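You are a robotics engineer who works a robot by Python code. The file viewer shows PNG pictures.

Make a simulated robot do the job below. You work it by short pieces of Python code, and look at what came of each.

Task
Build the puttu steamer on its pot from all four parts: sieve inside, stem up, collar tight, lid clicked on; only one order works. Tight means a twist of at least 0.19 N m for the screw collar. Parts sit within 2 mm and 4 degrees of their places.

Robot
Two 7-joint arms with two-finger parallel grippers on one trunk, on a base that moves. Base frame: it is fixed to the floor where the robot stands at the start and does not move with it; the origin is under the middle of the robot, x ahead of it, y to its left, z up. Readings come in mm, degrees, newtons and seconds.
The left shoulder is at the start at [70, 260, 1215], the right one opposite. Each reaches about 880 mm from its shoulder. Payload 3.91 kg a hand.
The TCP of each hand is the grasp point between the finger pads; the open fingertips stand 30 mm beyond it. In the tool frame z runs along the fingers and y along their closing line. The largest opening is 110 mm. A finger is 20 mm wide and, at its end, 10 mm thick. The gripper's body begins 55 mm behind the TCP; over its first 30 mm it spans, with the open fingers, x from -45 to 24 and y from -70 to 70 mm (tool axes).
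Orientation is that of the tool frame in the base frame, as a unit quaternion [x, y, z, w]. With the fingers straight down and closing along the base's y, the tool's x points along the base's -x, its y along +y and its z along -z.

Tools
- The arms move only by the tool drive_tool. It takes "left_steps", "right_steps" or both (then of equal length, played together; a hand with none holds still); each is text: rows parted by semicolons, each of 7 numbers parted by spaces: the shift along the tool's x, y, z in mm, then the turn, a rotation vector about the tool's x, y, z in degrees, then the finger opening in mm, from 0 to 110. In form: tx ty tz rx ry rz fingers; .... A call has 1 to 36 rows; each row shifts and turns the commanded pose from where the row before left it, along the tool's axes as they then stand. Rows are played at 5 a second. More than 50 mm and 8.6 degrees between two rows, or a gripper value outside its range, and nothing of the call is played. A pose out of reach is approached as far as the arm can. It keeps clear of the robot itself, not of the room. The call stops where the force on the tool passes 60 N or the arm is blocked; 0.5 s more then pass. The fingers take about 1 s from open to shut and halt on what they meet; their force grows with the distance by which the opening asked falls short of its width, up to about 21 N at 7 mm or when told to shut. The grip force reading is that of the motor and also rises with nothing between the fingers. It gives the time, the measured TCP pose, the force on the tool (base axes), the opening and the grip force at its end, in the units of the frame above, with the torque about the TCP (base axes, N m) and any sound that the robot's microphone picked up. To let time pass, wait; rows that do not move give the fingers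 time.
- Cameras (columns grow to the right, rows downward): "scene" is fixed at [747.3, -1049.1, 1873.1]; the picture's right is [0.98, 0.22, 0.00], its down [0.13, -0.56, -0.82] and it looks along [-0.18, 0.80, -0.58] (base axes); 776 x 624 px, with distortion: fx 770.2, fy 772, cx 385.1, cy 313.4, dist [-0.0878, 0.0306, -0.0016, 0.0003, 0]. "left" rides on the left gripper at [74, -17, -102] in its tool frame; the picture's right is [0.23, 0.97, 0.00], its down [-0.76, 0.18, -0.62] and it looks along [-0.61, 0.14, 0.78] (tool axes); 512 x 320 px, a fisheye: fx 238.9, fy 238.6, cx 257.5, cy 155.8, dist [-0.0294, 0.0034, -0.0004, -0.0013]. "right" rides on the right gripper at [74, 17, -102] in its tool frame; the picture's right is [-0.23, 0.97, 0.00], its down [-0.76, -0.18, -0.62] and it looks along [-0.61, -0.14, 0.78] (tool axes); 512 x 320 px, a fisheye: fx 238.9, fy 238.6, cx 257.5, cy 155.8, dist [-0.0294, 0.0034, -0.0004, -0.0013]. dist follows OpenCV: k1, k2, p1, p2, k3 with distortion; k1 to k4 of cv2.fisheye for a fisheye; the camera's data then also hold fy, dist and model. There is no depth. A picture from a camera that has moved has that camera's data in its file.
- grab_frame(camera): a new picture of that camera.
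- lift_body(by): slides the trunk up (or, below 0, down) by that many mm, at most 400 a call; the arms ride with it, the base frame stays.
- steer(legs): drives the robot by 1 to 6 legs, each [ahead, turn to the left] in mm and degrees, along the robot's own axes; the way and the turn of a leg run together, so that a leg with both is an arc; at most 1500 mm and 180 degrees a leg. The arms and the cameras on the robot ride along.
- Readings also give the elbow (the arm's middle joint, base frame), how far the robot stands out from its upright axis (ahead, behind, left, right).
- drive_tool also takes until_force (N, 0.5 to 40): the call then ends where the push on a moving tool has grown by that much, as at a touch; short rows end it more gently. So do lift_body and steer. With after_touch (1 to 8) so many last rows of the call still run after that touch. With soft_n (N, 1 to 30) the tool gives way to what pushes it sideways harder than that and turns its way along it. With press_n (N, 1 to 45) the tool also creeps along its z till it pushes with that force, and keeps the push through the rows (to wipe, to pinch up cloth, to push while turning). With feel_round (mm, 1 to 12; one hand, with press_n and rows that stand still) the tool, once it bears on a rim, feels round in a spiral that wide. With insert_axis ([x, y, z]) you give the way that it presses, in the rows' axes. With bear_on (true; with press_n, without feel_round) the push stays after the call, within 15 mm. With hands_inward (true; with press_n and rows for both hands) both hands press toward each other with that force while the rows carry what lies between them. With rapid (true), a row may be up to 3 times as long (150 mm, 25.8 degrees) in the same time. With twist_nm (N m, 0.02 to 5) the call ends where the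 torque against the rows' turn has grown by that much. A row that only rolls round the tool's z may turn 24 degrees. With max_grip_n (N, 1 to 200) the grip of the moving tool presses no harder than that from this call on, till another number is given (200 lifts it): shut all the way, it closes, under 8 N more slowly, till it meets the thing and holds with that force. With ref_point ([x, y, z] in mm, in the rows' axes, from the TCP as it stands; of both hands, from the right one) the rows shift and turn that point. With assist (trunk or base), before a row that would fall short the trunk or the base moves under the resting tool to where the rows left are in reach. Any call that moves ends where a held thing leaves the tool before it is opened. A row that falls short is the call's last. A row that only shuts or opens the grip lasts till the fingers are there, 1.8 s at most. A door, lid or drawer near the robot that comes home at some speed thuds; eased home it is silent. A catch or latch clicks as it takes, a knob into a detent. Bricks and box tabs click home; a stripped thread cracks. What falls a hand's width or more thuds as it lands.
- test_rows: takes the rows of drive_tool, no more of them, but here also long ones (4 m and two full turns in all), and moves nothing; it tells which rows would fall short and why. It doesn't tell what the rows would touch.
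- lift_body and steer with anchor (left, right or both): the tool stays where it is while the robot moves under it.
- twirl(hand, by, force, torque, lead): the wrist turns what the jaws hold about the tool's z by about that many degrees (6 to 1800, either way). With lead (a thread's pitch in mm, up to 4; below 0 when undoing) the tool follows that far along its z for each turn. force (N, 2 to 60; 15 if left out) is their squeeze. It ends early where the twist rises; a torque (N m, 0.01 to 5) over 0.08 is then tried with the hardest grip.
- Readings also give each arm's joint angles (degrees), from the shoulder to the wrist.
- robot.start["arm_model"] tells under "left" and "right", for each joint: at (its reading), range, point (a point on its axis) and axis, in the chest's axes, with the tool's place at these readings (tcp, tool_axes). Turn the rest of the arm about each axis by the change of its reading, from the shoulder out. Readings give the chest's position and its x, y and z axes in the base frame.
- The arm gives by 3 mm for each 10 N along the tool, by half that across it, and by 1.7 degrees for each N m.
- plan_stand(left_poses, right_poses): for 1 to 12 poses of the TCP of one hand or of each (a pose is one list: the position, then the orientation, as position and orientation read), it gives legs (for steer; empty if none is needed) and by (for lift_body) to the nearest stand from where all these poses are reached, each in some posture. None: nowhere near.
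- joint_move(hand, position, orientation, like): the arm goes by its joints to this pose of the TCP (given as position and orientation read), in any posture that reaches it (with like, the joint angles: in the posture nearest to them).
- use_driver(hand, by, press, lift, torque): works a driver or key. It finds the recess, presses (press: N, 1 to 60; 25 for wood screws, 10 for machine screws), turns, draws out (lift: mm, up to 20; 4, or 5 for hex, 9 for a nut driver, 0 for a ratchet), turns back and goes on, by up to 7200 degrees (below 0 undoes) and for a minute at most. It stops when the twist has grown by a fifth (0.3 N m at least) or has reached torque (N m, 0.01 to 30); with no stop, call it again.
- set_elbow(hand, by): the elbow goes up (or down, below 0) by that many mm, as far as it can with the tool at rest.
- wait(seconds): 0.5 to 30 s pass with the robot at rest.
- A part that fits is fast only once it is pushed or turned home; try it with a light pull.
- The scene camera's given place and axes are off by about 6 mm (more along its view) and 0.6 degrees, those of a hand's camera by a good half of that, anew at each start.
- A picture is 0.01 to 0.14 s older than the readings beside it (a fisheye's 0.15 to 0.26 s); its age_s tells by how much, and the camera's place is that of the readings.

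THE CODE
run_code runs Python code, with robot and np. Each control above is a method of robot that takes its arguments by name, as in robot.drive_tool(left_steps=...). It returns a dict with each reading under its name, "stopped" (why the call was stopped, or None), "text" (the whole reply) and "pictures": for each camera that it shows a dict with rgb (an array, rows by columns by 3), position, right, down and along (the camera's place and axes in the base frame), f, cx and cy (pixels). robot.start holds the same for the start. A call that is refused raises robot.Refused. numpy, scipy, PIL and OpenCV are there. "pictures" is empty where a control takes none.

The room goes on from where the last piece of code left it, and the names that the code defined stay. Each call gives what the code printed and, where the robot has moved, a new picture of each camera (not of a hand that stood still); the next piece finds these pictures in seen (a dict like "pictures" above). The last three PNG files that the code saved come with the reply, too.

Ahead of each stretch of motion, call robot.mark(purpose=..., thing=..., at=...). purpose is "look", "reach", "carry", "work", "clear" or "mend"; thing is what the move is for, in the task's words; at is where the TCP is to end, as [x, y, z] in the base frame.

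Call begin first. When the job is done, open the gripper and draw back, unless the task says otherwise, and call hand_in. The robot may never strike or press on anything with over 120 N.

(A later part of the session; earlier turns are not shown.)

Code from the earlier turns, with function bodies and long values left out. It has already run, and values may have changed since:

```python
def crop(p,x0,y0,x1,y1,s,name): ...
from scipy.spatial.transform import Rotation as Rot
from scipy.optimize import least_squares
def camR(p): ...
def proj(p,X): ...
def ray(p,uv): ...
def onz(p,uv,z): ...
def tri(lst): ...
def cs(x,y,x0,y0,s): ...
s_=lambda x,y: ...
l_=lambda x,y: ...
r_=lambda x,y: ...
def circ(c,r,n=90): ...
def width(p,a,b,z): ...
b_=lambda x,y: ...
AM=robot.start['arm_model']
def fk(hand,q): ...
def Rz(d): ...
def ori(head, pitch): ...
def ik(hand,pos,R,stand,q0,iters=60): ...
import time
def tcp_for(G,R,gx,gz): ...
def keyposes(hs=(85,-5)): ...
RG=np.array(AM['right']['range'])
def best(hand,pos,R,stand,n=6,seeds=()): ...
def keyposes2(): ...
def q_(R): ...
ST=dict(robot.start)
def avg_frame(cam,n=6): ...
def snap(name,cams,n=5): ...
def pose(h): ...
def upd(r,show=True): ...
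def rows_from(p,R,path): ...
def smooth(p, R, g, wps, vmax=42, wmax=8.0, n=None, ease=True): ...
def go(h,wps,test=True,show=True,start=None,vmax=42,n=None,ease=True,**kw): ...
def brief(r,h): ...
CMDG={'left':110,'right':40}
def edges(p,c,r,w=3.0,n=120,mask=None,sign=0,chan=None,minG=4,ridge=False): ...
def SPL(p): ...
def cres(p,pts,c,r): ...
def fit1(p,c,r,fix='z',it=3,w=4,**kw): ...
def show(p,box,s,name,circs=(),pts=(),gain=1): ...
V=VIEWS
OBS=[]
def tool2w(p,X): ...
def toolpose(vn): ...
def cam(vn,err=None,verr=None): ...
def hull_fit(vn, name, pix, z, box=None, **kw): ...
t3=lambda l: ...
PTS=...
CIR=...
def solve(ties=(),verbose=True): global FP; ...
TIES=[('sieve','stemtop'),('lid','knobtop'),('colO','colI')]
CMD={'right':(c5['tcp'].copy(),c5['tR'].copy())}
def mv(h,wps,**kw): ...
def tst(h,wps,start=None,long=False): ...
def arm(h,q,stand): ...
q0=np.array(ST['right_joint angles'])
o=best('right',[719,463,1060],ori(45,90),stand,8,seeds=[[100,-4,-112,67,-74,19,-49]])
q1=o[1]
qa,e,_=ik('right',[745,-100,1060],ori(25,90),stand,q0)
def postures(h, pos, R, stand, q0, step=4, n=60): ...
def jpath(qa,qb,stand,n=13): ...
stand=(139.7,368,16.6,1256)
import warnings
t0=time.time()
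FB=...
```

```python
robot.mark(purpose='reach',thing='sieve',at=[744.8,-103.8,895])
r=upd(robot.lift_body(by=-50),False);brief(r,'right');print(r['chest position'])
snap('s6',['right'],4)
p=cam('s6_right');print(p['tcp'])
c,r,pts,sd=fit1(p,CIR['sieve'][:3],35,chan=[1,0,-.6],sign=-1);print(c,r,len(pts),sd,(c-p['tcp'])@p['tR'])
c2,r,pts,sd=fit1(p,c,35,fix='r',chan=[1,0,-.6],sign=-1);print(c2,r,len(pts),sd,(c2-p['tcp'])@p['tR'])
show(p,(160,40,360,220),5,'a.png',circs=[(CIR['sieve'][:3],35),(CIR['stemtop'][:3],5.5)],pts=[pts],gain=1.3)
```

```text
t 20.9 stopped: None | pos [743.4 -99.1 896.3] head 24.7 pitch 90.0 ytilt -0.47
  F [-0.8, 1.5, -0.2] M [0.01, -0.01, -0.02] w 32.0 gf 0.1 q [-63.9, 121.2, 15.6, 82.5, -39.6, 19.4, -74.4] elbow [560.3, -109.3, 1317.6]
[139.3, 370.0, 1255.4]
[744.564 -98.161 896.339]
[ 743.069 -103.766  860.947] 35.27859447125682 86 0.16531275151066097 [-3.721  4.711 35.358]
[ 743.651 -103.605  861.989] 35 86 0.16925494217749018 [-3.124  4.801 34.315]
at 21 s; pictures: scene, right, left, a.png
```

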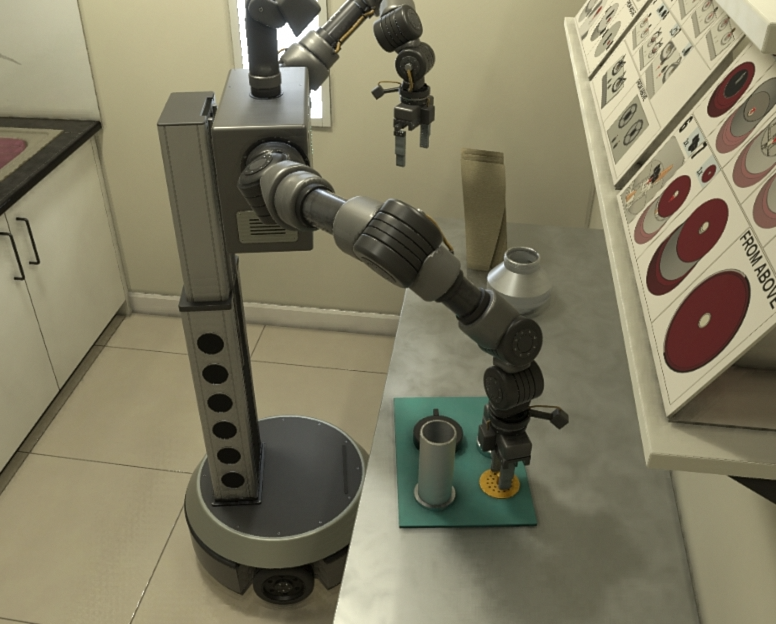

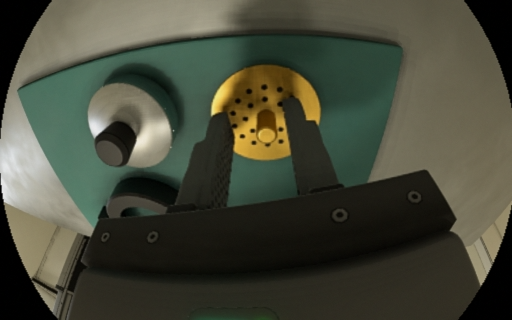

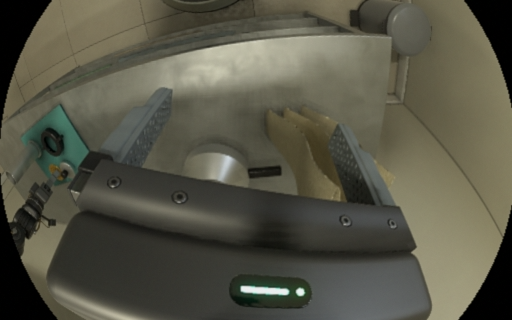

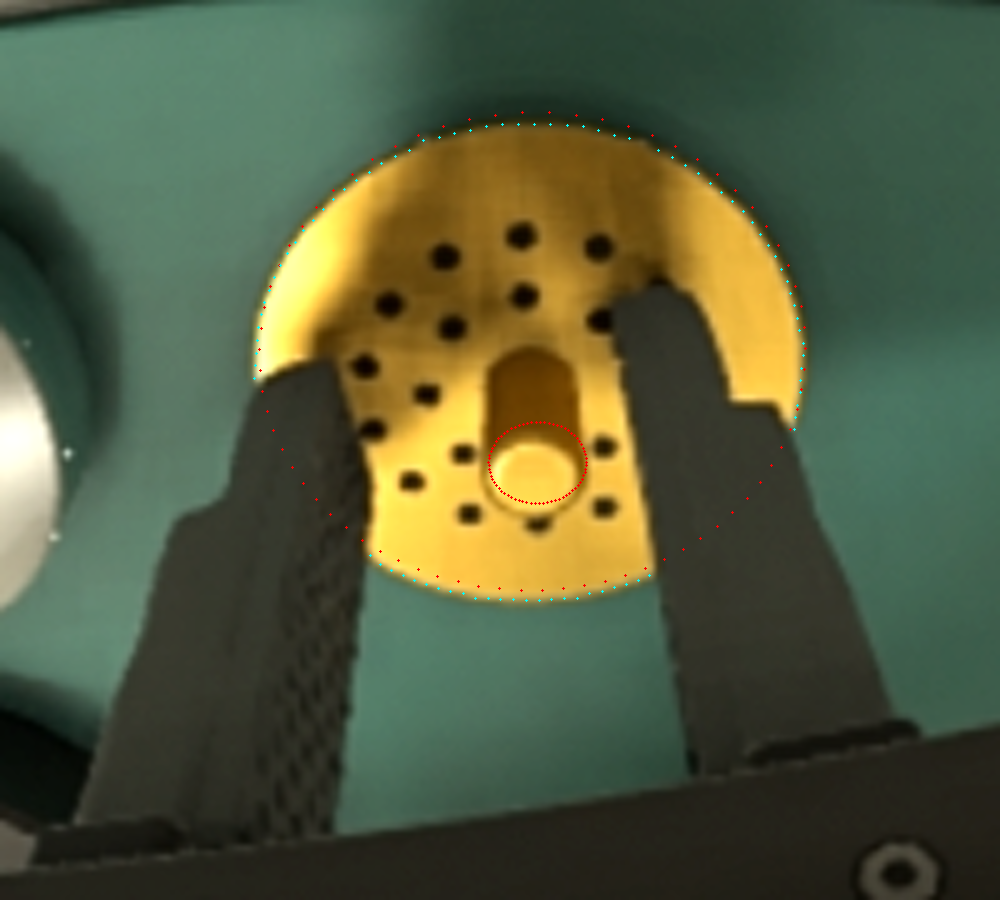

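```python
def raw(h,rows,**kw):
    r=upd(robot.drive_tool(**{h+'_steps':rows},**kw),False);brief(r,h);CMDG[h]=float(rows.split(';')[-1].split()[-1]);return r
r=raw('right','-3.2 4.7 1.2 -0.4 0 0 24; 0 0 0 0 0 0 0')
snap('s7',['right'],4)
p=cam('s7_right');print(p['tcp'])
c2,r,pts,sd=fit1(p,CIR['sieve'][:3],35,fix='r',chan=[1,0,-.6],sign=-1);print(c2,r,len(pts),sd,(c2-p['tcp'])@p['tR'])
SV=(c2-p['tcp'])@p['tR'];SVR=p['tR'].copy()
show(p,(160,40,360,220),5,'a.png',pts=[pts],gain=1.3)
```

```text
t 21.6 stopped: None | pos [ 744.2 -102.8  895. ] head 24.7 pitch 90.1 ytilt -0.02
  F [-0.6, 0.6, 0.3] M [0.02, -0.01, -0.03] w 10.5 gf 20.9 q [-63.8, 120.9, 15.1, 82.5, -39.5, 19.0, -74.7] elbow [556.6, -110.3, 1317.9]
  > right joints allow a turn about the tool's z of: [250.0, -120.0]
[ 744.231 -102.3    894.998]
[ 742.662 -102.913  862.08 ] 35 90 0.150917729742628 [-1.633 -0.124 32.92 ]
at 22 s; pictures: scene, right, a.png
```

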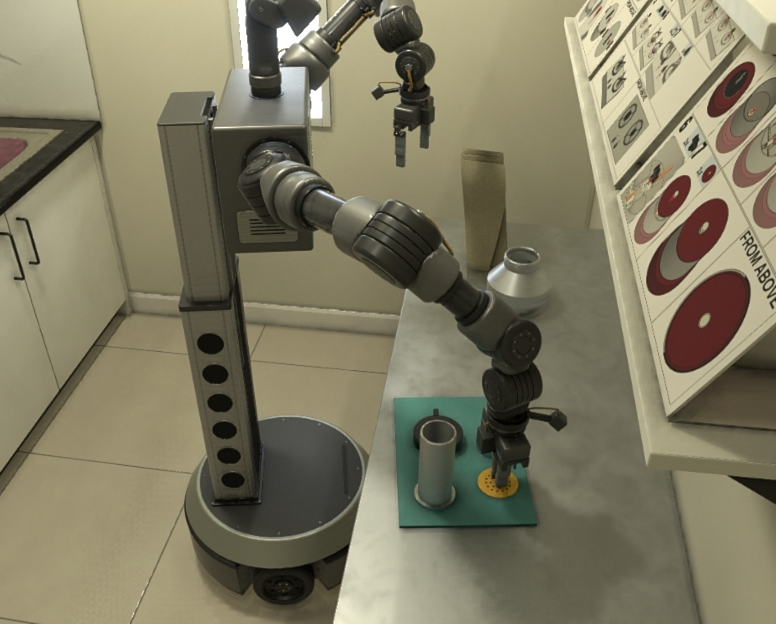

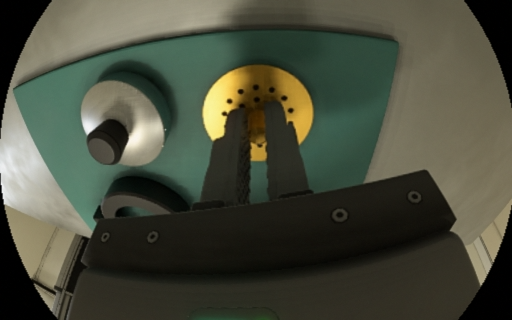

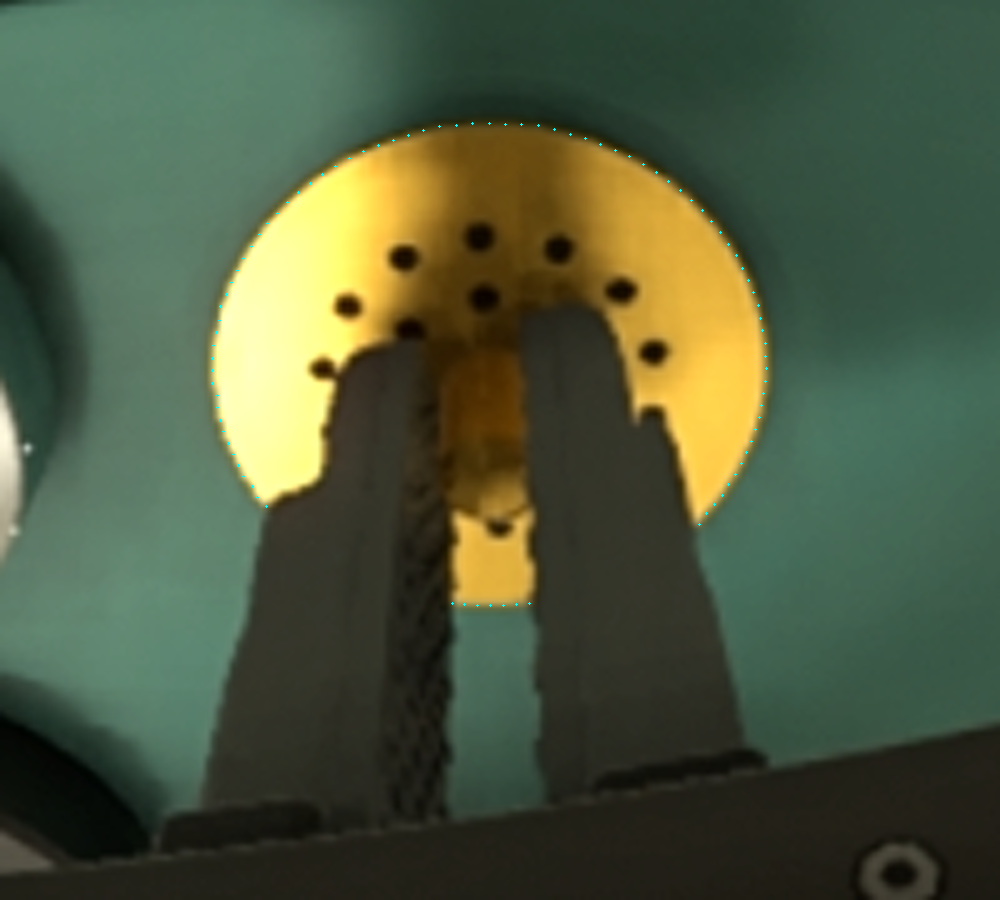

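```python
CMD['right']=(p['tcp'].copy(),p['tR'].copy())
robot.mark(purpose='carry',thing='sieve',at=[722,466,1003])
mv('right',[([743,-102,945],ori(25,90),0),([712,-80,1050],ori(26,90),0),([605,-40,1160],ori(28,90),0)])
snap('s8',['right'],3)
stand=(139.7,369,16.6,ST['chest position'][2])
qa=np.array(ST['right_joint angles'])
for Pb in [(600,200,1060),(620,250,1055),(620,250,1045),(640,300,1050)]:
    fb=postures('right',Pb,ori(40,90),stand,[110,40,-110,110,-60,20,-50],step=6)
    for b in fb[::2]:
        j=jpath(qa,b,stand,13);print(Pb,np.round(j[:4]),b.round(),j[4][:,2].min().round())
```

```text
t 24.1 stopped: None | pos [ 604.3  -40.2 1159.3] head 28.1 pitch 90.1 ytilt 0.08
  F [-0.2, -0.6, -0.7] M [-0.03, -0.04, 0.0] w 10.5 gf 21.2 q [2.7, 126.8, -4.8, 122.6, -67.1, 29.5, -65.3] elbow [385.8, -143.9, 1479.4]
  > right joints allow a turn about the tool's z of: [230.0, -110.0]
(600, 200, 1060) [ 95.  45.  28. 607.] [ 113.   48. -105.  136.  -80.   12.  -26.] 1015.0
(600, 200, 1060) [ 93.  46.  30. 608.] [ 119.   46. -114.  136.  -74.   12.  -26.] 1014.0
(600, 200, 1060) [ 93.  47.  32. 610.] [ 124.   44. -122.  136.  -68.   12.  -26.] 1013.0
(600, 200, 1060) [ 93.  48.  35. 611.] [ 129.   41. -131.  136.  -61.   11.  -27.] 1012.0
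(600, 200, 1060) [ 92.  50.  37. 612.] [ 134.   38. -139.  136.  -54.   11.  -27.] 1010.0
(620, 250, 1055) [103.  48.  31. 633.] [ 111.   39. -105.  128.  -79.   12.  -25.] 1007.0
(620, 250, 1055) [101.  48.  33. 633.] [ 116.   38. -113.  129.  -72.   12.  -25.] 1007.0
(620, 250, 1055) [ 99.  48.  35. 633.] [ 121.   36. -121.  129.  -66.   12.  -25.] 1007.0
(620, 250, 1055) [ 98.  48.  38. 633.] [ 126.   33. -129.  129.  -58.   13.  -25.] 1007.0
(620, 250, 1055) [ 97.  49.  40. 633.] [ 130.   30. -137.  129.  -51.   13.  -24.] 1006.0
(620, 250, 1045) [103.  44.  30. 634.] [ 109.   39. -105.  128.  -79.   10.  -25.] 1001.0
(620, 250, 1045) [101.  44.  33. 634.] [ 115.   38. -114.  128.  -72.   10.  -25.] 1001.0
(620, 250, 1045) [ 99.  44.  35. 634.] [ 120.   36. -122.  129.  -65.   11.  -25.] 1001.0
(620, 250, 1045) [ 98.  44.  37. 633.] [ 125.   33. -130.  129.  -58.   11.  -25.] 1001.0
(620, 250, 1045) [ 97.  44.  40. 633.] [ 129.   30. -137.  129.  -50.   11.  -24.] 1001.0
(640, 300, 1050) [111.  53.  33. 661.] [ 109.   32. -104.  119.  -78.   12.  -26.] 997.0
(640, 300, 1050) [108.  51.  36. 659.] [ 114.   30. -112.  120.  -71.   13.  -26.] 999.0
(640, 300, 1050) [105.  50.  38. 657.] [ 118.   28. -120.  120.  -64.   14.  -25.] 1000.0
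(640, 300, 1050) [104.  49.  41. 655.] [ 123.   26. -128.  121.  -57.   15.  -24.] 1001.0
(640, 300, 1050) [103.  48.  43. 654.] [ 127.   22. -135.  121.  -49.   16.  -23.] 1002.0
(640, 300, 1050) [101.  48.  46. 653.] [ 131.   19. -142.  121.  -41.   16.  -22.] 1002.0
at 24 s; pictures: scene, right
```

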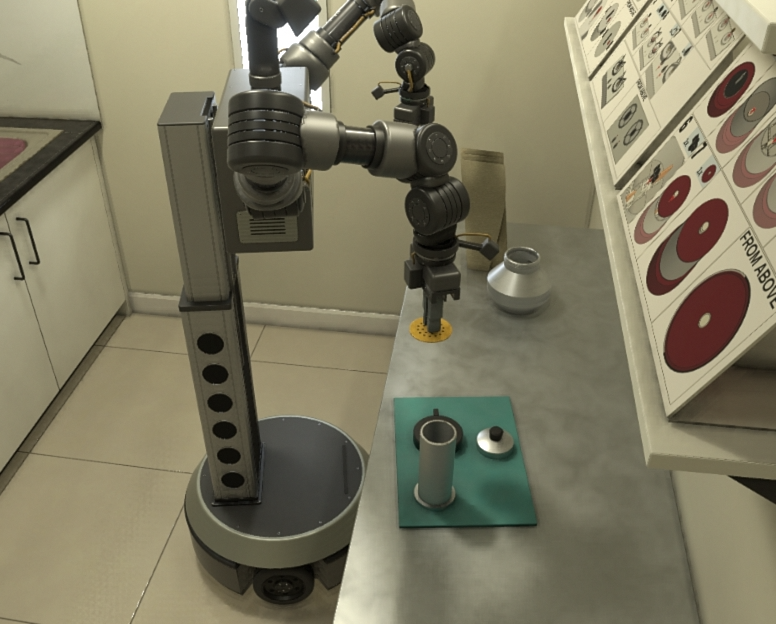

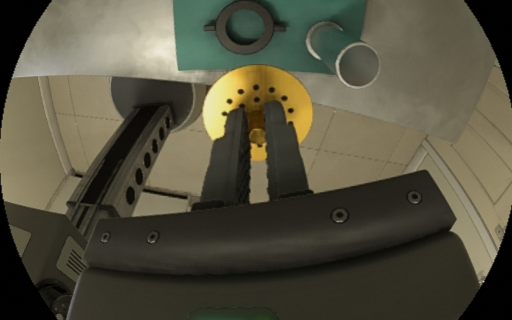

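```python
Pb=[620,250,1042]
qb=ik('right',Pb,ori(40,90),stand,[118,37,-118,129,-68,10,-25])[0]
j=jpath(qa,qb,stand,13);print(np.round(j[:4]),qb.round());print(j[4].round())
d=[np.hypot(*(q[:2]-[638,-153])) for q in j[4] if q[2]<1090];print(min(d))
if min(d)>130 and j[1]<47:
    try:
        r=upd(robot.joint_move(hand='right',position=Pb,orientation=q_(ori(40,90)),like=qb.round(1).tolist()),False);brief(r,'right')
    except robot.Refused as e: print('refused',e)
```

```text
[100.  43.  34. 634.] [ 117.   37. -118.  129.  -68.   10.  -25.]
[[ 604.  -43. 1160.]
 [ 591.  -52. 1128.]
 [ 583.  -42. 1091.]
 [ 581.  -16. 1057.]
 [ 583.   24. 1030.]
 [ 587.   71. 1011.]
 [ 589.  121. 1001.]
 [ 590.  167.  999.]
 [ 589.  207. 1001.]
 [ 589.  236. 1006.]
 [ 593.  253. 1014.]
 [ 603.  257. 1025.]
 [ 620.  250. 1042.]]
148.73127053039607
refused it found no way there; nothing moved
at 24 s; pictures: scene
```

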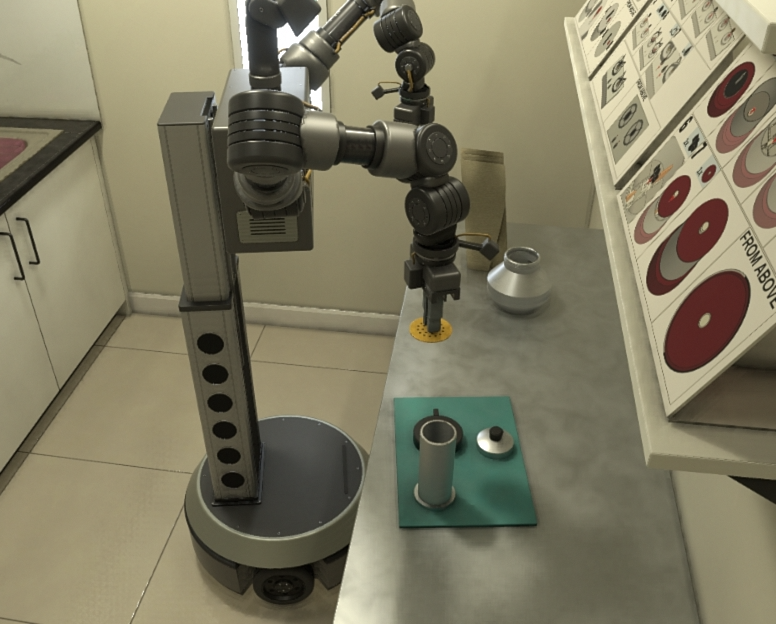

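```python
for Pb,like in [([610,220,1020],[112,42,-110,131,-73,7,-25]),([600,150,1020],[115,52,-115,136,-73,7,-32])]:
    qb=ik('right',Pb,ori(40,90),stand,like)[0]
    j=jpath(qa,qb,stand,13);print(Pb,np.round(j[:4]),qb.round(),j[4][:,2].min().round())
    d=[np.hypot(*(q[:2]-[638,-153])) for q in j[4] if q[2]<1090];print(min(d))
    if min(d)>130 and j[1]<40:
        try:
            r=upd(robot.joint_move(hand='right',position=Pb,orientation=q_(ori(40,90)),like=qb.round(1).tolist()),False);brief(r,'right');break
        except robot.Refused as e: print('refused',e)
```

```text
[610, 220, 1020] [ 97.  33.  29. 621.] [ 110.   43. -112.  132.  -74.    6.  -27.] 987.0
140.53632746901815
refused it found no way there; nothing moved
[600, 150, 1020] [ 91.  31.  25. 602.] [ 115.   55. -117.  137.  -75.    5.  -34.] 989.0
132.7222443524191
refused it found no way there; nothing moved
at 24 s; pictures: scene
```

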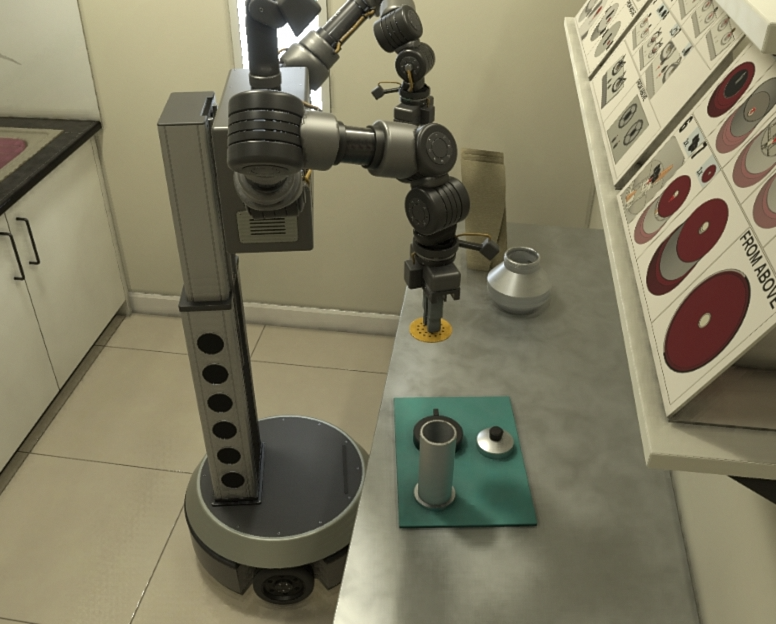

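```python
res=[]
t0=time.time()
for x in (560,590,620,650):
  for y in (-20,20,60,100,150):
    for z in (980,1000,1030,1070):
        for seed in ([70,70,-80,125,-70,5,-55],[110,60,-115,130,-70,10,-45]):
            fb=postures('right',[x,y,z],ori(33,90),stand,seed,step=10,n=12)
            for b in fb:
                if b[1]<88:
                    j=jpath(qa,b,stand,7);d=min([np.hypot(*(q[:2]-[638,-153])) for q in j[4] if q[2]<1080]+[999])
                    res.append((j[2],j[1],j[0],d,(x,y,z),b))
    if time.time()-t0>40:break
res=[r for r in res if np.isfinite(r[0]) and r[3]>120]
res.sort(key=lambda r:r[0])
for r in res[:25]:print(np.round(r[:4]),r[4],r[5].round())
```

```text
[ 13.   9.  80. 123.] (560, 20, 980) [ 116.   81. -122.  138.  -83.   -2.  -50.]
[ 13.   9.  80. 123.] (560, 20, 980) [ 116.   81. -122.  138.  -83.   -2.  -50.]
[ 14.   9.  80. 132.] (560, 60, 980) [ 104.   74. -110.  142.  -83.   -3.  -40.]
[ 14.  11.  84. 122.] (590, 60, 980) [ 103.   73. -109.  135.  -83.   -2.  -45.]
[ 16.  12.  80. 134.] (560, 60, 980) [ 112.   73. -121.  141.  -79.   -3.  -40.]
[ 16.  13.  85. 124.] (590, 60, 980) [ 109.   72. -117.  135.  -80.   -2.  -45.]
[ 16.  15.  79. 137.] (560, 60, 1000) [ 114.   74. -117.  143.  -83.    1.  -39.]
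[ 16.  13.  87. 133.] (590, 100, 980) [ 100.   66. -106.  137.  -83.   -2.  -36.]
[ 16.  17.  79. 130.] (560, 20, 1000) [ 131.   80. -134.  140.  -83.    1.  -49.]
[ 16.  16.  84. 127.] (590, 60, 1000) [ 112.   72. -114.  136.  -83.    2.  -44.]
[ 16.  17.  79. 130.] (560, 20, 1000) [ 131.   80. -135.  140.  -83.    1.  -49.]
[ 16.  14.  85. 126.] (590, 60, 980) [ 112.   72. -120.  135.  -79.   -2.  -45.]
[ 17.  16.  79. 138.] (560, 60, 1000) [ 116.   74. -119.  143.  -82.    1.  -39.]
[ 17.  15.  91. 123.] (620, 100, 980) [  99.   65. -105.  130.  -83.   -1.  -42.]
[ 17.  18.  85. 129.] (590, 60, 1000) [ 115.   72. -119.  136.  -81.    2.  -44.]
[ 17.  15.  84. 127.] (590, 60, 980) [ 115.   71. -124.  135.  -77.   -2.  -45.]
[ 17.  19.  83. 121.] (590, 20, 1000) [ 129.   77. -133.  133.  -81.    2.  -54.]
[ 17.  20.  83. 121.] (590, 20, 1000) [ 129.   77. -134.  133.  -81.    2.  -54.]
[ 17.  14.  87. 135.] (590, 100, 980) [ 104.   65. -112.  137.  -80.   -2.  -36.]
[ 18.  15.  87. 135.] (590, 100, 980) [ 105.   65. -113.  137.  -79.   -2.  -36.]
[ 18.  19.  77. 133.] (560, 20, 1000) [ 137.   79. -142.  140.  -80.    1.  -50.]
[ 18.  19.  85. 130.] (590, 60, 1000) [ 117.   72. -122.  136.  -80.    2.  -44.]
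[ 18.  19.  77. 133.] (560, 20, 1000) [ 137.   79. -142.  140.  -80.    1.  -50.]
[ 18.  17.  87. 137.] (590, 100, 1000) [ 106.   66. -109.  138.  -82.    2.  -35.]
[ 18.  17.  84. 129.] (590, 60, 980) [ 117.   70. -128.  135.  -75.   -2.  -45.]
at 24 s; pictures: none, as the robot has not moved
```

```python
from scipy.optimize import minimize
Pb=[630,270,1050];qb=ik('right',Pb,ori(40,90),stand,[116,34,-118,125,-66,12,-25])[0]
def cost(qm):
    c=0
    t,T,_=arm('right',qm,stand)
    for a,b in((qa,qm),(qm,qb)):
        Ts=[arm('right',a+(b-a)*s,stand) for s in np.linspace(0,1,6)]
        for tt,TT,_ in Ts:
            c+=(np.degrees(np.arccos(min(1,-TT[2,2])))/6)**2+(max(0,1030-tt[2])/12)**2+(max(0,-20-tt[1])/30)**2*(tt[2]<1100)
        zs=[x[0][2] for x in Ts];c+=((min(zs[0],zs[-1])-min(zs))/8)**2
    c+=((t[0]-600)/40)**2+((t[1]-70)/50)**2
    c+=np.sum((np.maximum(0,RG[:,0]+8-qm)+np.maximum(0,qm-RG[:,1]+8))**2)
    return c
o=minimize(cost,(qa+qb)/2,method='Powell',options={'maxfev':2500});qm=o.x
print(o.fun,qm.round(),arm('right',qm,stand)[:2])
for a,b in((qa,qm),(qm,qb)):
    j=jpath(a,b,stand,9);print(np.round(j[:4]));print(j[4].round())
```

```text
134.60386970199494 [  65.  123.  -62.  124.  -67.   21. -164.] (array([ 534.621, -134.711, 1100.   ]), array([[-0.216,  0.938,  0.27 ],
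       [ 0.961,  0.154,  0.23 ],
       [ 0.174,  0.309, -0.935]]))
[ 36.   0.  21. 574.]
[[ 604.  -43. 1160.]
 [ 595.  -65. 1164.]
 [ 585.  -85. 1165.]
 [ 574. -102. 1161.]
 [ 563. -116. 1155.]
 [ 553. -127. 1144.]
 [ 545. -133. 1131.]
 [ 539. -136. 1116.]
 [ 535. -135. 1100.]]
[ 58.  26.  29. 642.]
[[ 535. -135. 1100.]
 [ 570.  -72. 1061.]
 [ 598.   -4. 1038.]
 [ 616.   65. 1027.]
 [ 626.  129. 1025.]
 [ 628.  183. 1027.]
 [ 627.  225. 1032.]
 [ 626.  253. 1040.]
 [ 630.  270. 1050.]]
at 24 s; pictures: none, as the robot has not moved
```

```python
def resid(qm):
    r=[]
    t,T,_=arm('right',qm,stand)
    for a,b in((qa,qm),(qm,qb)):
        Ts=[arm('right',a+(b-a)*s,stand) for s in np.linspace(0,1,6)]
        for tt,TT,_ in Ts:
            r+=[*(np.degrees(TT[:2,2])/6),max(0,1000-tt[2])/12,max(0,-10-tt[1])/20*(tt[2]<1100)]
    r+=[(t[0]-600)/40,(t[1]-50)/50,(qm[1]-82)/4,np.degrees(np.arctan2(T[1,0],T[0,0]))/5-34/5]
    return np.r_[r,np.maximum(0,RG[:,0]+7-qm)+np.maximum(0,qm-RG[:,1]+7)]
o=least_squares(resid,(qa+qb)/2);qm=o.x
print(o.cost,qm.round(),arm('right',qm,stand)[:2])
for a,b in((qa,qm),(qm,qb)):
    j=jpath(a,b,stand,9);print(np.round(j[:4]));print(j[4].round())
```

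```text
15.62971784884237 [ 119.   78. -123.  137.  -78.   -2.  -50.] (array([590.628,  52.321, 997.807]), array([[ 0.825,  0.561,  0.071],
       [ 0.557, -0.828,  0.069],
       [ 0.098, -0.018, -0.995]]))
[ 86.  14.  17. 574.]
[[ 604.  -43. 1160.]
 [ 578.  -74. 1129.]
 [ 559.  -77. 1088.]
 [ 550.  -59. 1047.]
 [ 550.  -27. 1014.]
 [ 555.    8.  993.]
 [ 564.   37.  984.]
 [ 576.   53.  985.]
 [ 591.   52.  998.]]
[ 27.   0.   6. 620.]
[[ 591.   52.  998.]
 [ 605.   74. 1008.]
 [ 617.   97. 1017.]
 [ 627.  123. 1025.]
 [ 634.  150. 1033.]
 [ 638.  179. 1039.]
 [ 638.  209. 1044.]
 [ 636.  239. 1048.]
 [ 630.  270. 1050.]]
at 24 s; pictures: none, as the robot has not moved
```

```python
for j1,j2 in [(50,95),(60,88),(75,84),(90,80)]:
    def resid2(qm): return np.r_[resid(qm),(qm[0]-j1)/2,(qm[1]-j2)/2]
    o=least_squares(resid2,(qa+qb)/2);qm=o.x
    print(round(o.cost,1),qm.round(),arm('right',qm,stand)[0].round(),arm('right',qm,stand)[1][:,2])
    for a,b in((qa,qm),(qm,qb)):
        j=jpath(a,b,stand,9);print('  ',np.round(j[:4]),j[4][:,2].min().round(),round(min([np.hypot(*(q[:2]-[638,-153])) for q in j[4] if q[2]<1080]+[999])))
```

```text
34.6 [ 51.  92. -51. 137. -78.  -0. -62.] [570.  14. 998.] [ 0.105  0.153 -0.983]
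   [ 48.   0.  11. 574.] 998.0 118
   [ 44.  14.  21. 624.] 983.0 180
29.8 [ 61.  88. -61. 137. -78.  -3. -59.] [583.  41. 991.] [ 0.12   0.184 -0.976]
   [ 60.   0.  13. 574.] 991.0 123
   [ 35.   5.  19. 623.] 986.0 202
25.0 [ 76.  84. -77. 137. -78.  -4. -55.] [589.  61. 987.] [ 0.113  0.187 -0.976]
   [ 71.   0.  13. 574.] 987.0 114
   [ 23.   0.  15. 622.] 987.0 219
20.4 [ 91.  80. -93. 137. -78.  -4. -51.] [594.  73. 988.] [ 0.1    0.162 -0.982]
   [ 80.   2.  14. 574.] 986.0 119
   [ 13.   0.  11. 621.] 988.0 230
at 24 s; pictures: none, as the robot has not moved
```

```python
j1,j2=72,85
qm=least_squares(resid2,(qa+qb)/2).x
tm,Tm,_=arm('right',qm,stand);print(qm.round(),tm)
try:
    r=upd(robot.joint_move(hand='right',position=tm.round(1).tolist(),orientation=q_(Rot.from_matrix(Tm).as_matrix()),like=qm.round(1).tolist()),False);brief(r,'right')
except robot.Refused as e: print('refused',e)
```

```text
[ 73.  85. -74. 137. -78.  -3. -56.] [587.882  56.38  987.406]
t 27.0 stopped: None | pos [587.6  55.8 987.6] head 35.2 pitch 78.4 ytilt -5.13
  F [0.2, 0.6, -0.1] M [-0.02, -0.01, -0.02] w 10.9 gf 20.7 q [64.3, 84.7, -63.9, 137.2, -79.5, -3.3, -56.5] elbow [448.0, -200.7, 1239.6]
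at 27 s; pictures: scene, right
```

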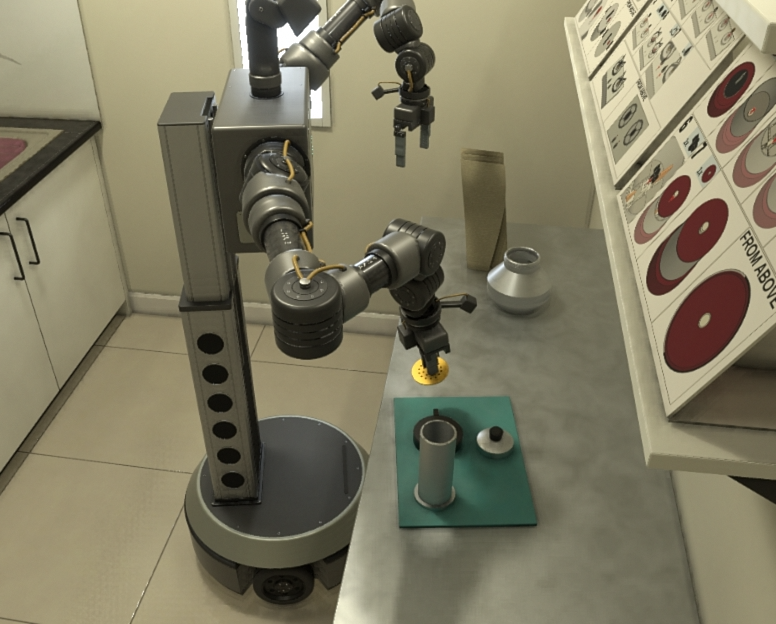

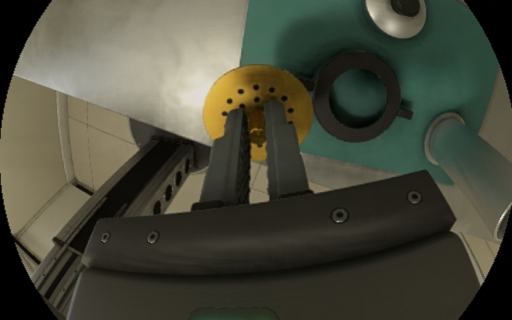

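```python
snap('s9',['right'],3)
X,e=tri([(cam('s0_scene'),b_(412,630)),(cam('s2_left'),cs(425,568,390,90,8))]);print(X,e)
c9=cam('s9_right');CMD['right']=(c9['tcp'].copy(),c9['tR'].copy())
wp=[([650,220,1030],ori(28,88),0),([728,385,1040],ori(22,90),0)]
print(tst('right',wp+[([X[0],X[1],1040],ori(22,90),0),([X[0],X[1],1005],ori(22,90),0)]))
mv('right',wp)
snap('s10',['right','scene'],5)
crop(V['s10_right'],60,0,330,200,5,'a.png')
```

```text
[728.57  479.751 975.544] [array([-0.1,  0.3]), array([0.2, 0.1])]
every row is in reach
t 29.9 stopped: None | pos [ 728.3  386.  1041.1] head 21.9 pitch 89.9 ytilt 0.02
  F [-0.2, -0.4, -0.1] M [0.01, -0.02, -0.02] w 10.9 gf 20.6 q [109.5, 15.9, -115.4, 88.8, -70.5, 19.0, -23.3] elbow [644.4, 167.3, 1365.6]
  > right joints allow a turn about the tool's z of: [200.0, -160.0]
at 30 s; pictures: scene, right, a.png
```

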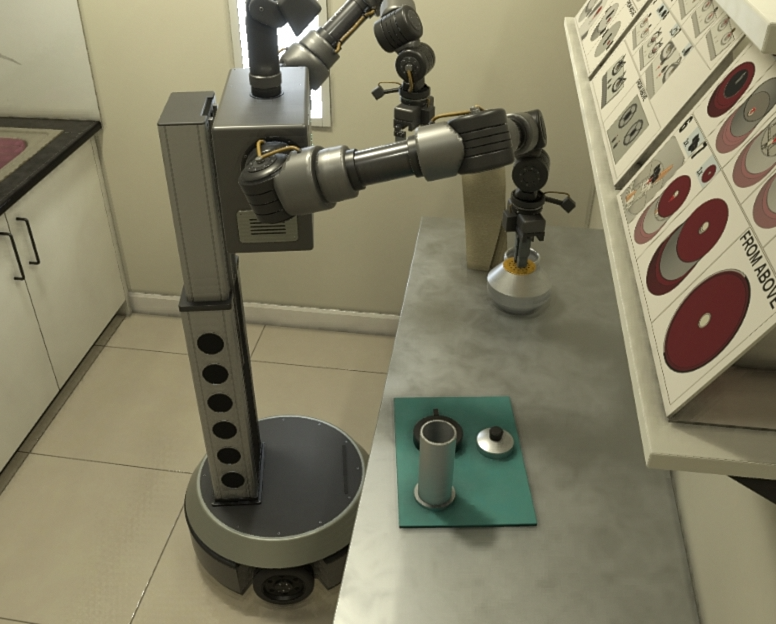

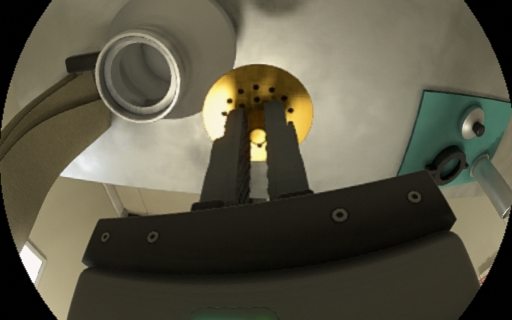

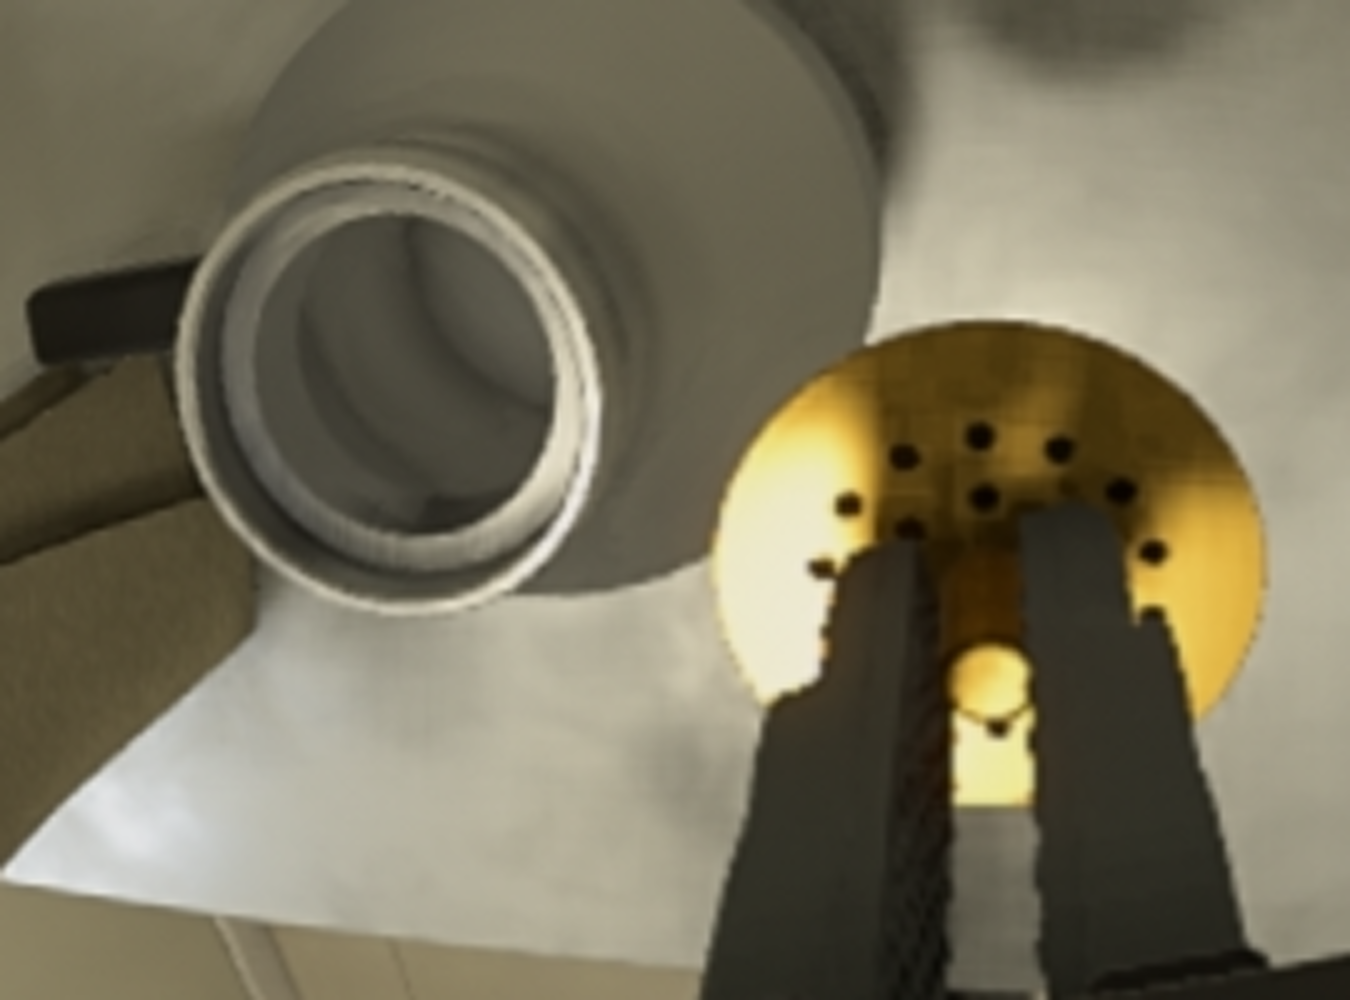

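```python
n_=lambda x,y:cs(x,y,60,0,5)
A=[hull_fit('s10_right','rim',[n_(184,380),n_(370,170),n_(594,410),n_(420,607)],976,ridge=True,mask=lambda uv,a:uv[0]<150 or (uv[1]>108 and uv[0]<162))]
A.append(hull_fit('s10_right','rimO',[n_(176,380),n_(370,161),n_(602,410),n_(420,615)],976,sign=-1))
A.append(hull_fit('s10_right','ledgeI',[n_(254,370),n_(400,213),n_(553,390),n_(420,536)],966,sign=1))
B=[hull_fit('s0_scene','rim',[b_(325,628),b_(412,588),b_(498,636),b_(412,674)],976,ridge=True)]
C=[hull_fit('s2_left','rim',[cs(x,y,390,90,8) for x,y in [(340,610),(400,500),(505,520),(430,645)]],976,ridge=True)]
show(cam('s10_right'),(80,15,200,135),9,'a.png',pts=A)
show(cam('s8_right'),(190,0,400,100),6,'b.png')
show(cam('s9_right'),(290,0,512,250),4,'c.png',gain=1.5)
```

```text
s10_right rim [731.6 484.1 976. ] 38.21 80 0.13
s10_right rimO [731.6 484.2 976. ] 39.43 120 0.18
s10_right ledgeI [731.6 484.2 966. ] 29.05 120 0.13
s0_scene rim [728.  482.1 976. ] 38.41 120 0.21
s2_left rim [728.8 479.4 976. ] 39.25 77 0.2
at 30 s; pictures: a.png, b.png, c.png
```

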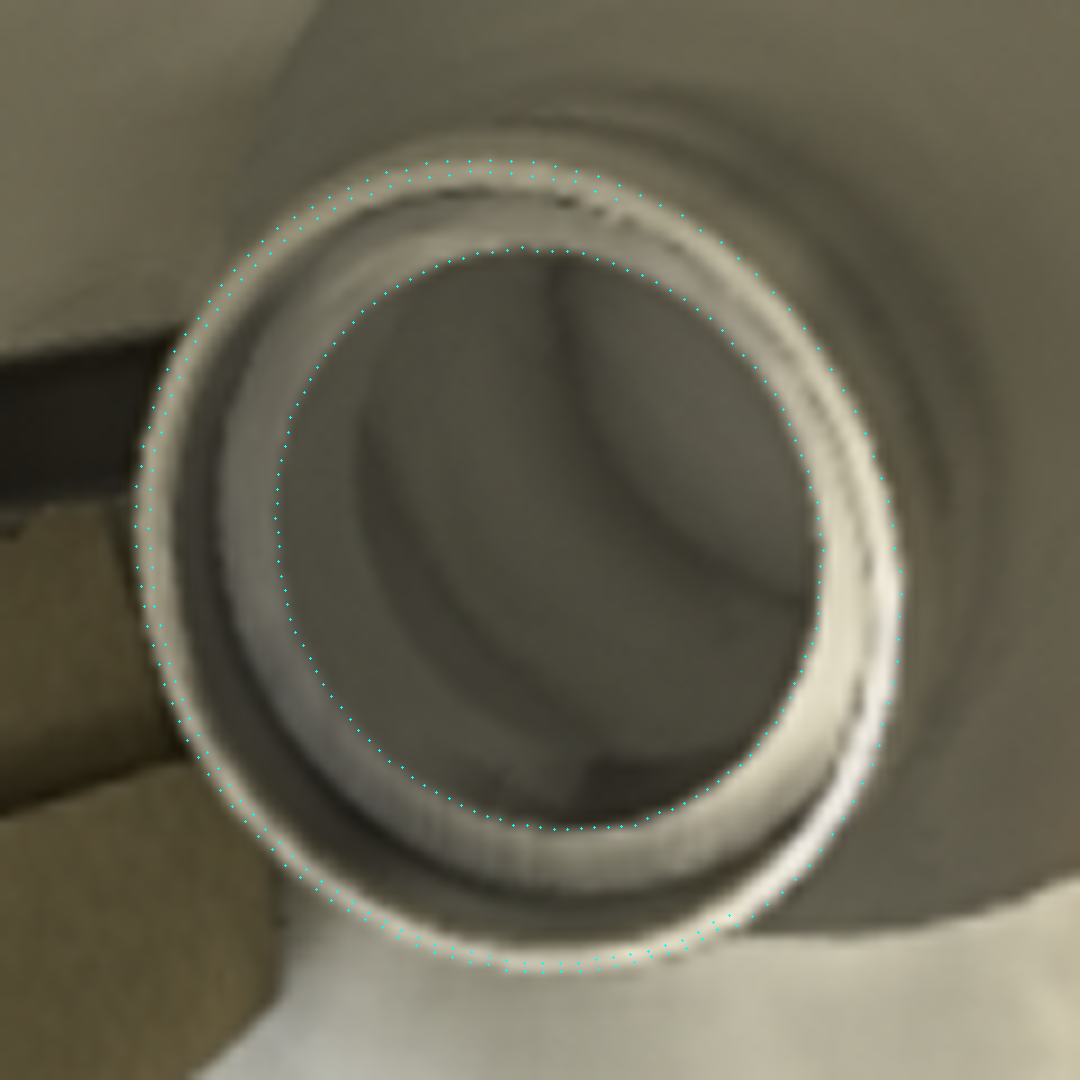

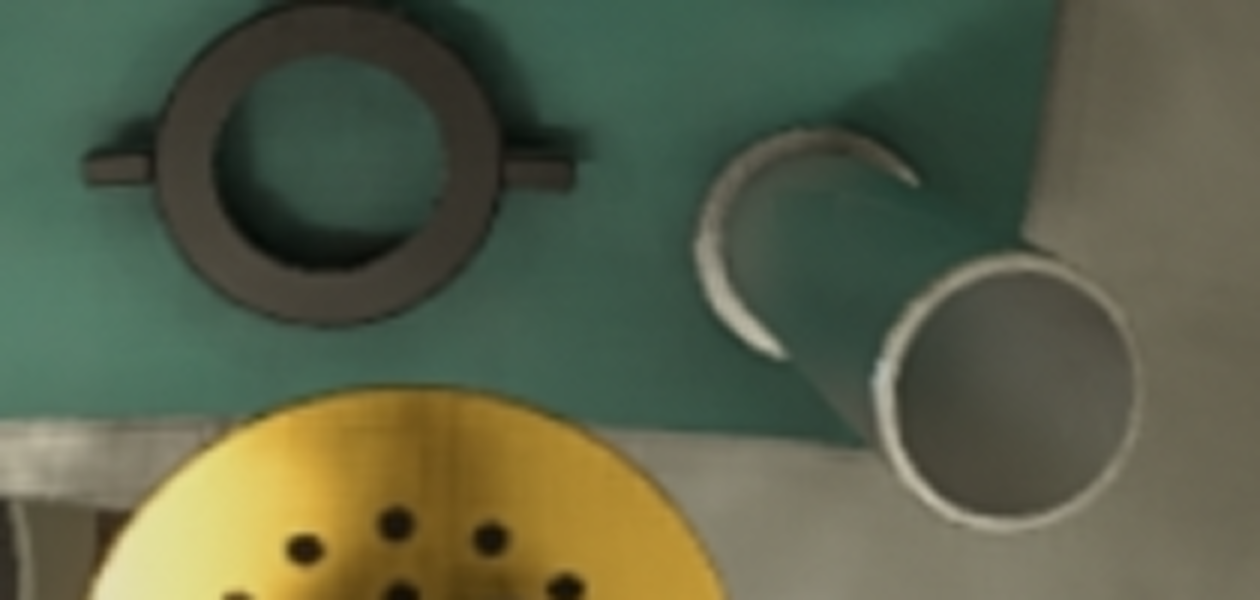

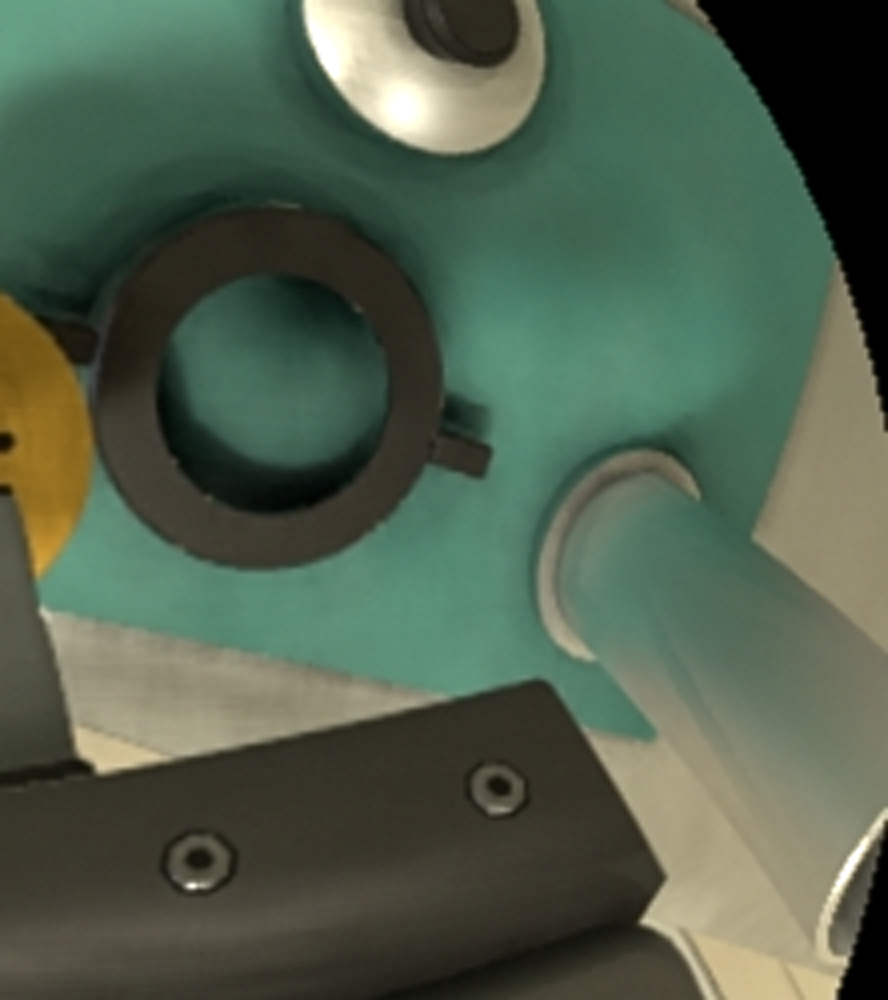

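```python
def auto(vn,name,w=3,**kw):
    p=cam(vn);c,r,pts,sd=fit1(p,CIR[name][:3],CIR[name][3],w=w,**kw)
    print(vn,name,c.round(1),round(r,2),len(pts),round(sd,2))
    OBS[:]=[o for o in OBS if (o[0],o[1])!=(vn,name)]+[(vn,name,pts)];return pts
CIR['rim']=[731,483,976,38.2];CIR['rimO']=[731,483,976,39.4];CIR['ledgeI']=[731,483,966,29];CIR['flange']=[638.5,-153,863,35]
A=[auto('s8_right','tubetop',ridge=True),auto('s8_right','colO',sign=-1,chan=[1,-.7,0],minG=2),auto('s8_right','colI',sign=1,chan=[1,-.7,0],minG=2),
   auto('s8_right','flange',sign=-1,chan=[1,-.5,0],mask=lambda uv,a:(uv[0]-320)*0.8+(uv[1]-58)*0.6<0)]
B=[auto('s9_right','colO',sign=-1,chan=[1,-.7,0],minG=2,mask=lambda uv,a:uv[0]>325 and uv[1]>70),auto('s9_right','colI',sign=1,chan=[1,-.7,0],minG=2),auto('s9_right','flange',sign=-1,chan=[1,-.5,0],mask=lambda uv,a:(uv[0]-435)*0.83+(uv[1]-162)*0.55<0)]
auto('s4_right','flange',sign=-1,chan=[1,-.5,0],mask=lambda uv,a:uv[0]<288 and uv[1]<140)
auto('s7_right','lid',sign=-1,chan=[1,-.5,0],mask=lambda uv,a:not(uv[0]<128 and uv[1]>130));auto('s7_right','knobtop',sign=-1)
auto('s6_right','lid',sign=-1,chan=[1,-.5,0],mask=lambda uv,a:not(uv[0]<136 and uv[1]>130));auto('s6_right','knobtop',sign=-1)
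auto('s6_right','sieve',chan=[1,0,-.6],sign=-1)
auto('s1_left','rim',ridge=True)
auto('s10_right','lid',sign=-1,chan=[1,-.5,0],mask=lambda uv,a:uv[0]<474)
PTS+=[('s8_right','m2',cs(868,445,190,0,6)),('s9_right','m2',cs(657,741,290,0,4))][1:]
PTS+=[('s10_right','m4',np.array([423.3,91.0])),('s8_right','m1',np.array([177.5,69.0]))]
TIES+=[('rim','rimO'),('rim','ledgeI'),('tubetop','flange')]
solve(TIES)
show(cam('s8_right'),(160,0,400,100),5,'b.png',pts=A)
show(cam('s9_right'),(290,0,512,250),4,'c.png',gain=1.5,pts=B)
```

```text
s8_right tubetop [ 636.9 -151.8 1007.1] 27.17 120 0.15
s8_right colO [619.8 -16.  879.2] 43.75 101 0.21
s8_right colI [619.3 -15.8 879.2] 29.33 110 0.22
s8_right flange [ 635.6 -152.1  863. ] 35.55 70 0.16
s9_right colO [622.3 -17.8 879.2] 44.27 34 0.31
s9_right colI [622.  -18.3 879.2] 29.81 97 0.28
s9_right flange [ 638.8 -156.6  863. ] 35.67 68 0.1
s4_right flange [ 636.2 -154.8  863. ] 35.62 45 0.13
s7_right lid [726.9 -12.4 873.5] 33.63 92 0.2
s7_right knobtop [726.5 -12.  898.7] 9.59 84 0.19
s6_right lid [725.  -12.7 873.5] 33.62 89 0.27
s6_right knobtop [724.6 -12.5 898.7] 9.44 93 0.25
s6_right sieve [ 743.1 -103.8  860.9] 35.28 86 0.17
s1_left rim [727.  479.6 976. ] 38.87 98 0.19
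s10_right lid [725.7 -13.6 873.5] 33.71 64 0.09
  c s8_right colI 0.35
  c s9_right colO 0.35
  c s9_right colI 0.34
  p s0_scene m4 [-0.9 -0.1]
  p s0_right m4 [-0.9 -0.4]
  p s4_right m4 [-0.9 -0.1]
  p s4_right m1 [ 0.8 -0. ]
  p s3_right m1 [-0.5  1. ]
  p s0_left knobtop [-1.1  0.6]
  p s9_right m2 [-0.9 -0.2]
  f s4_right -1 -1 [0.1 1.2]
  f s0_right -1 -1 [-0.1  0.9]
  f s0_left -1 -1 [-0. -1.]
scene [-5.66  3.96 -3.46 -0.12 -0.59 -0.16] [2.95 1.9  3.37 0.1  0.11 0.12]
left [ 1.55  1.66 -3.61  0.23  0.11  0.09] [0.56 0.36 0.89 0.13 0.08 0.09]
right [-4.03 -0.91  5.67  0.1  -0.2   0.11] [0.44 0.25 0.9  0.09 0.07 0.07]
finger [ 0.958  9.493 29.718]
sieve [ 744.44 -103.51  859.97   34.98] [0.4 0.3 1.  0.1]
lid [726.54 -13.09 872.53  33.39] [0.4 0.3 1.  0.1]
knobtop [726.38 -13.16 897.92   9.37] [0.4 0.3 1.  0.1]
stemtop [ 744.37 -103.38  880.24    4.69] [0.4 0.3 1.1 0.1]
colO [621.07 -18.23 877.31  43.96] [0.5 0.3 1.1 0.1]
colI [620.97 -18.34 877.34  29.67] [0.5 0.3 1.1 0.1]
tubetop [ 637.7  -153.53 1007.03   27.11] [0.4 0.4 1.  0.1]
rim [730.45 484.88 972.96  38.77] [0.7 0.8 1.1 0.2]
rimO [730.5  484.91 973.19  39.82] [0.7 0.8 1.3 0.3]
ledgeI [730.5  484.91 963.03  29.4 ] [0.7 0.8 1.3 0.2]
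flange [ 637.59 -153.52  864.64   35.18] [0.4 0.4 1.1 0.2]
m1 [519.3  79.9 855.5]
m2 [ 592.7 -230.3  855.7]
m3 [ 814.7 -177.3  855.6]
m4 [740.  133.  855.4]
at 30 s; pictures: b.png, c.png
```

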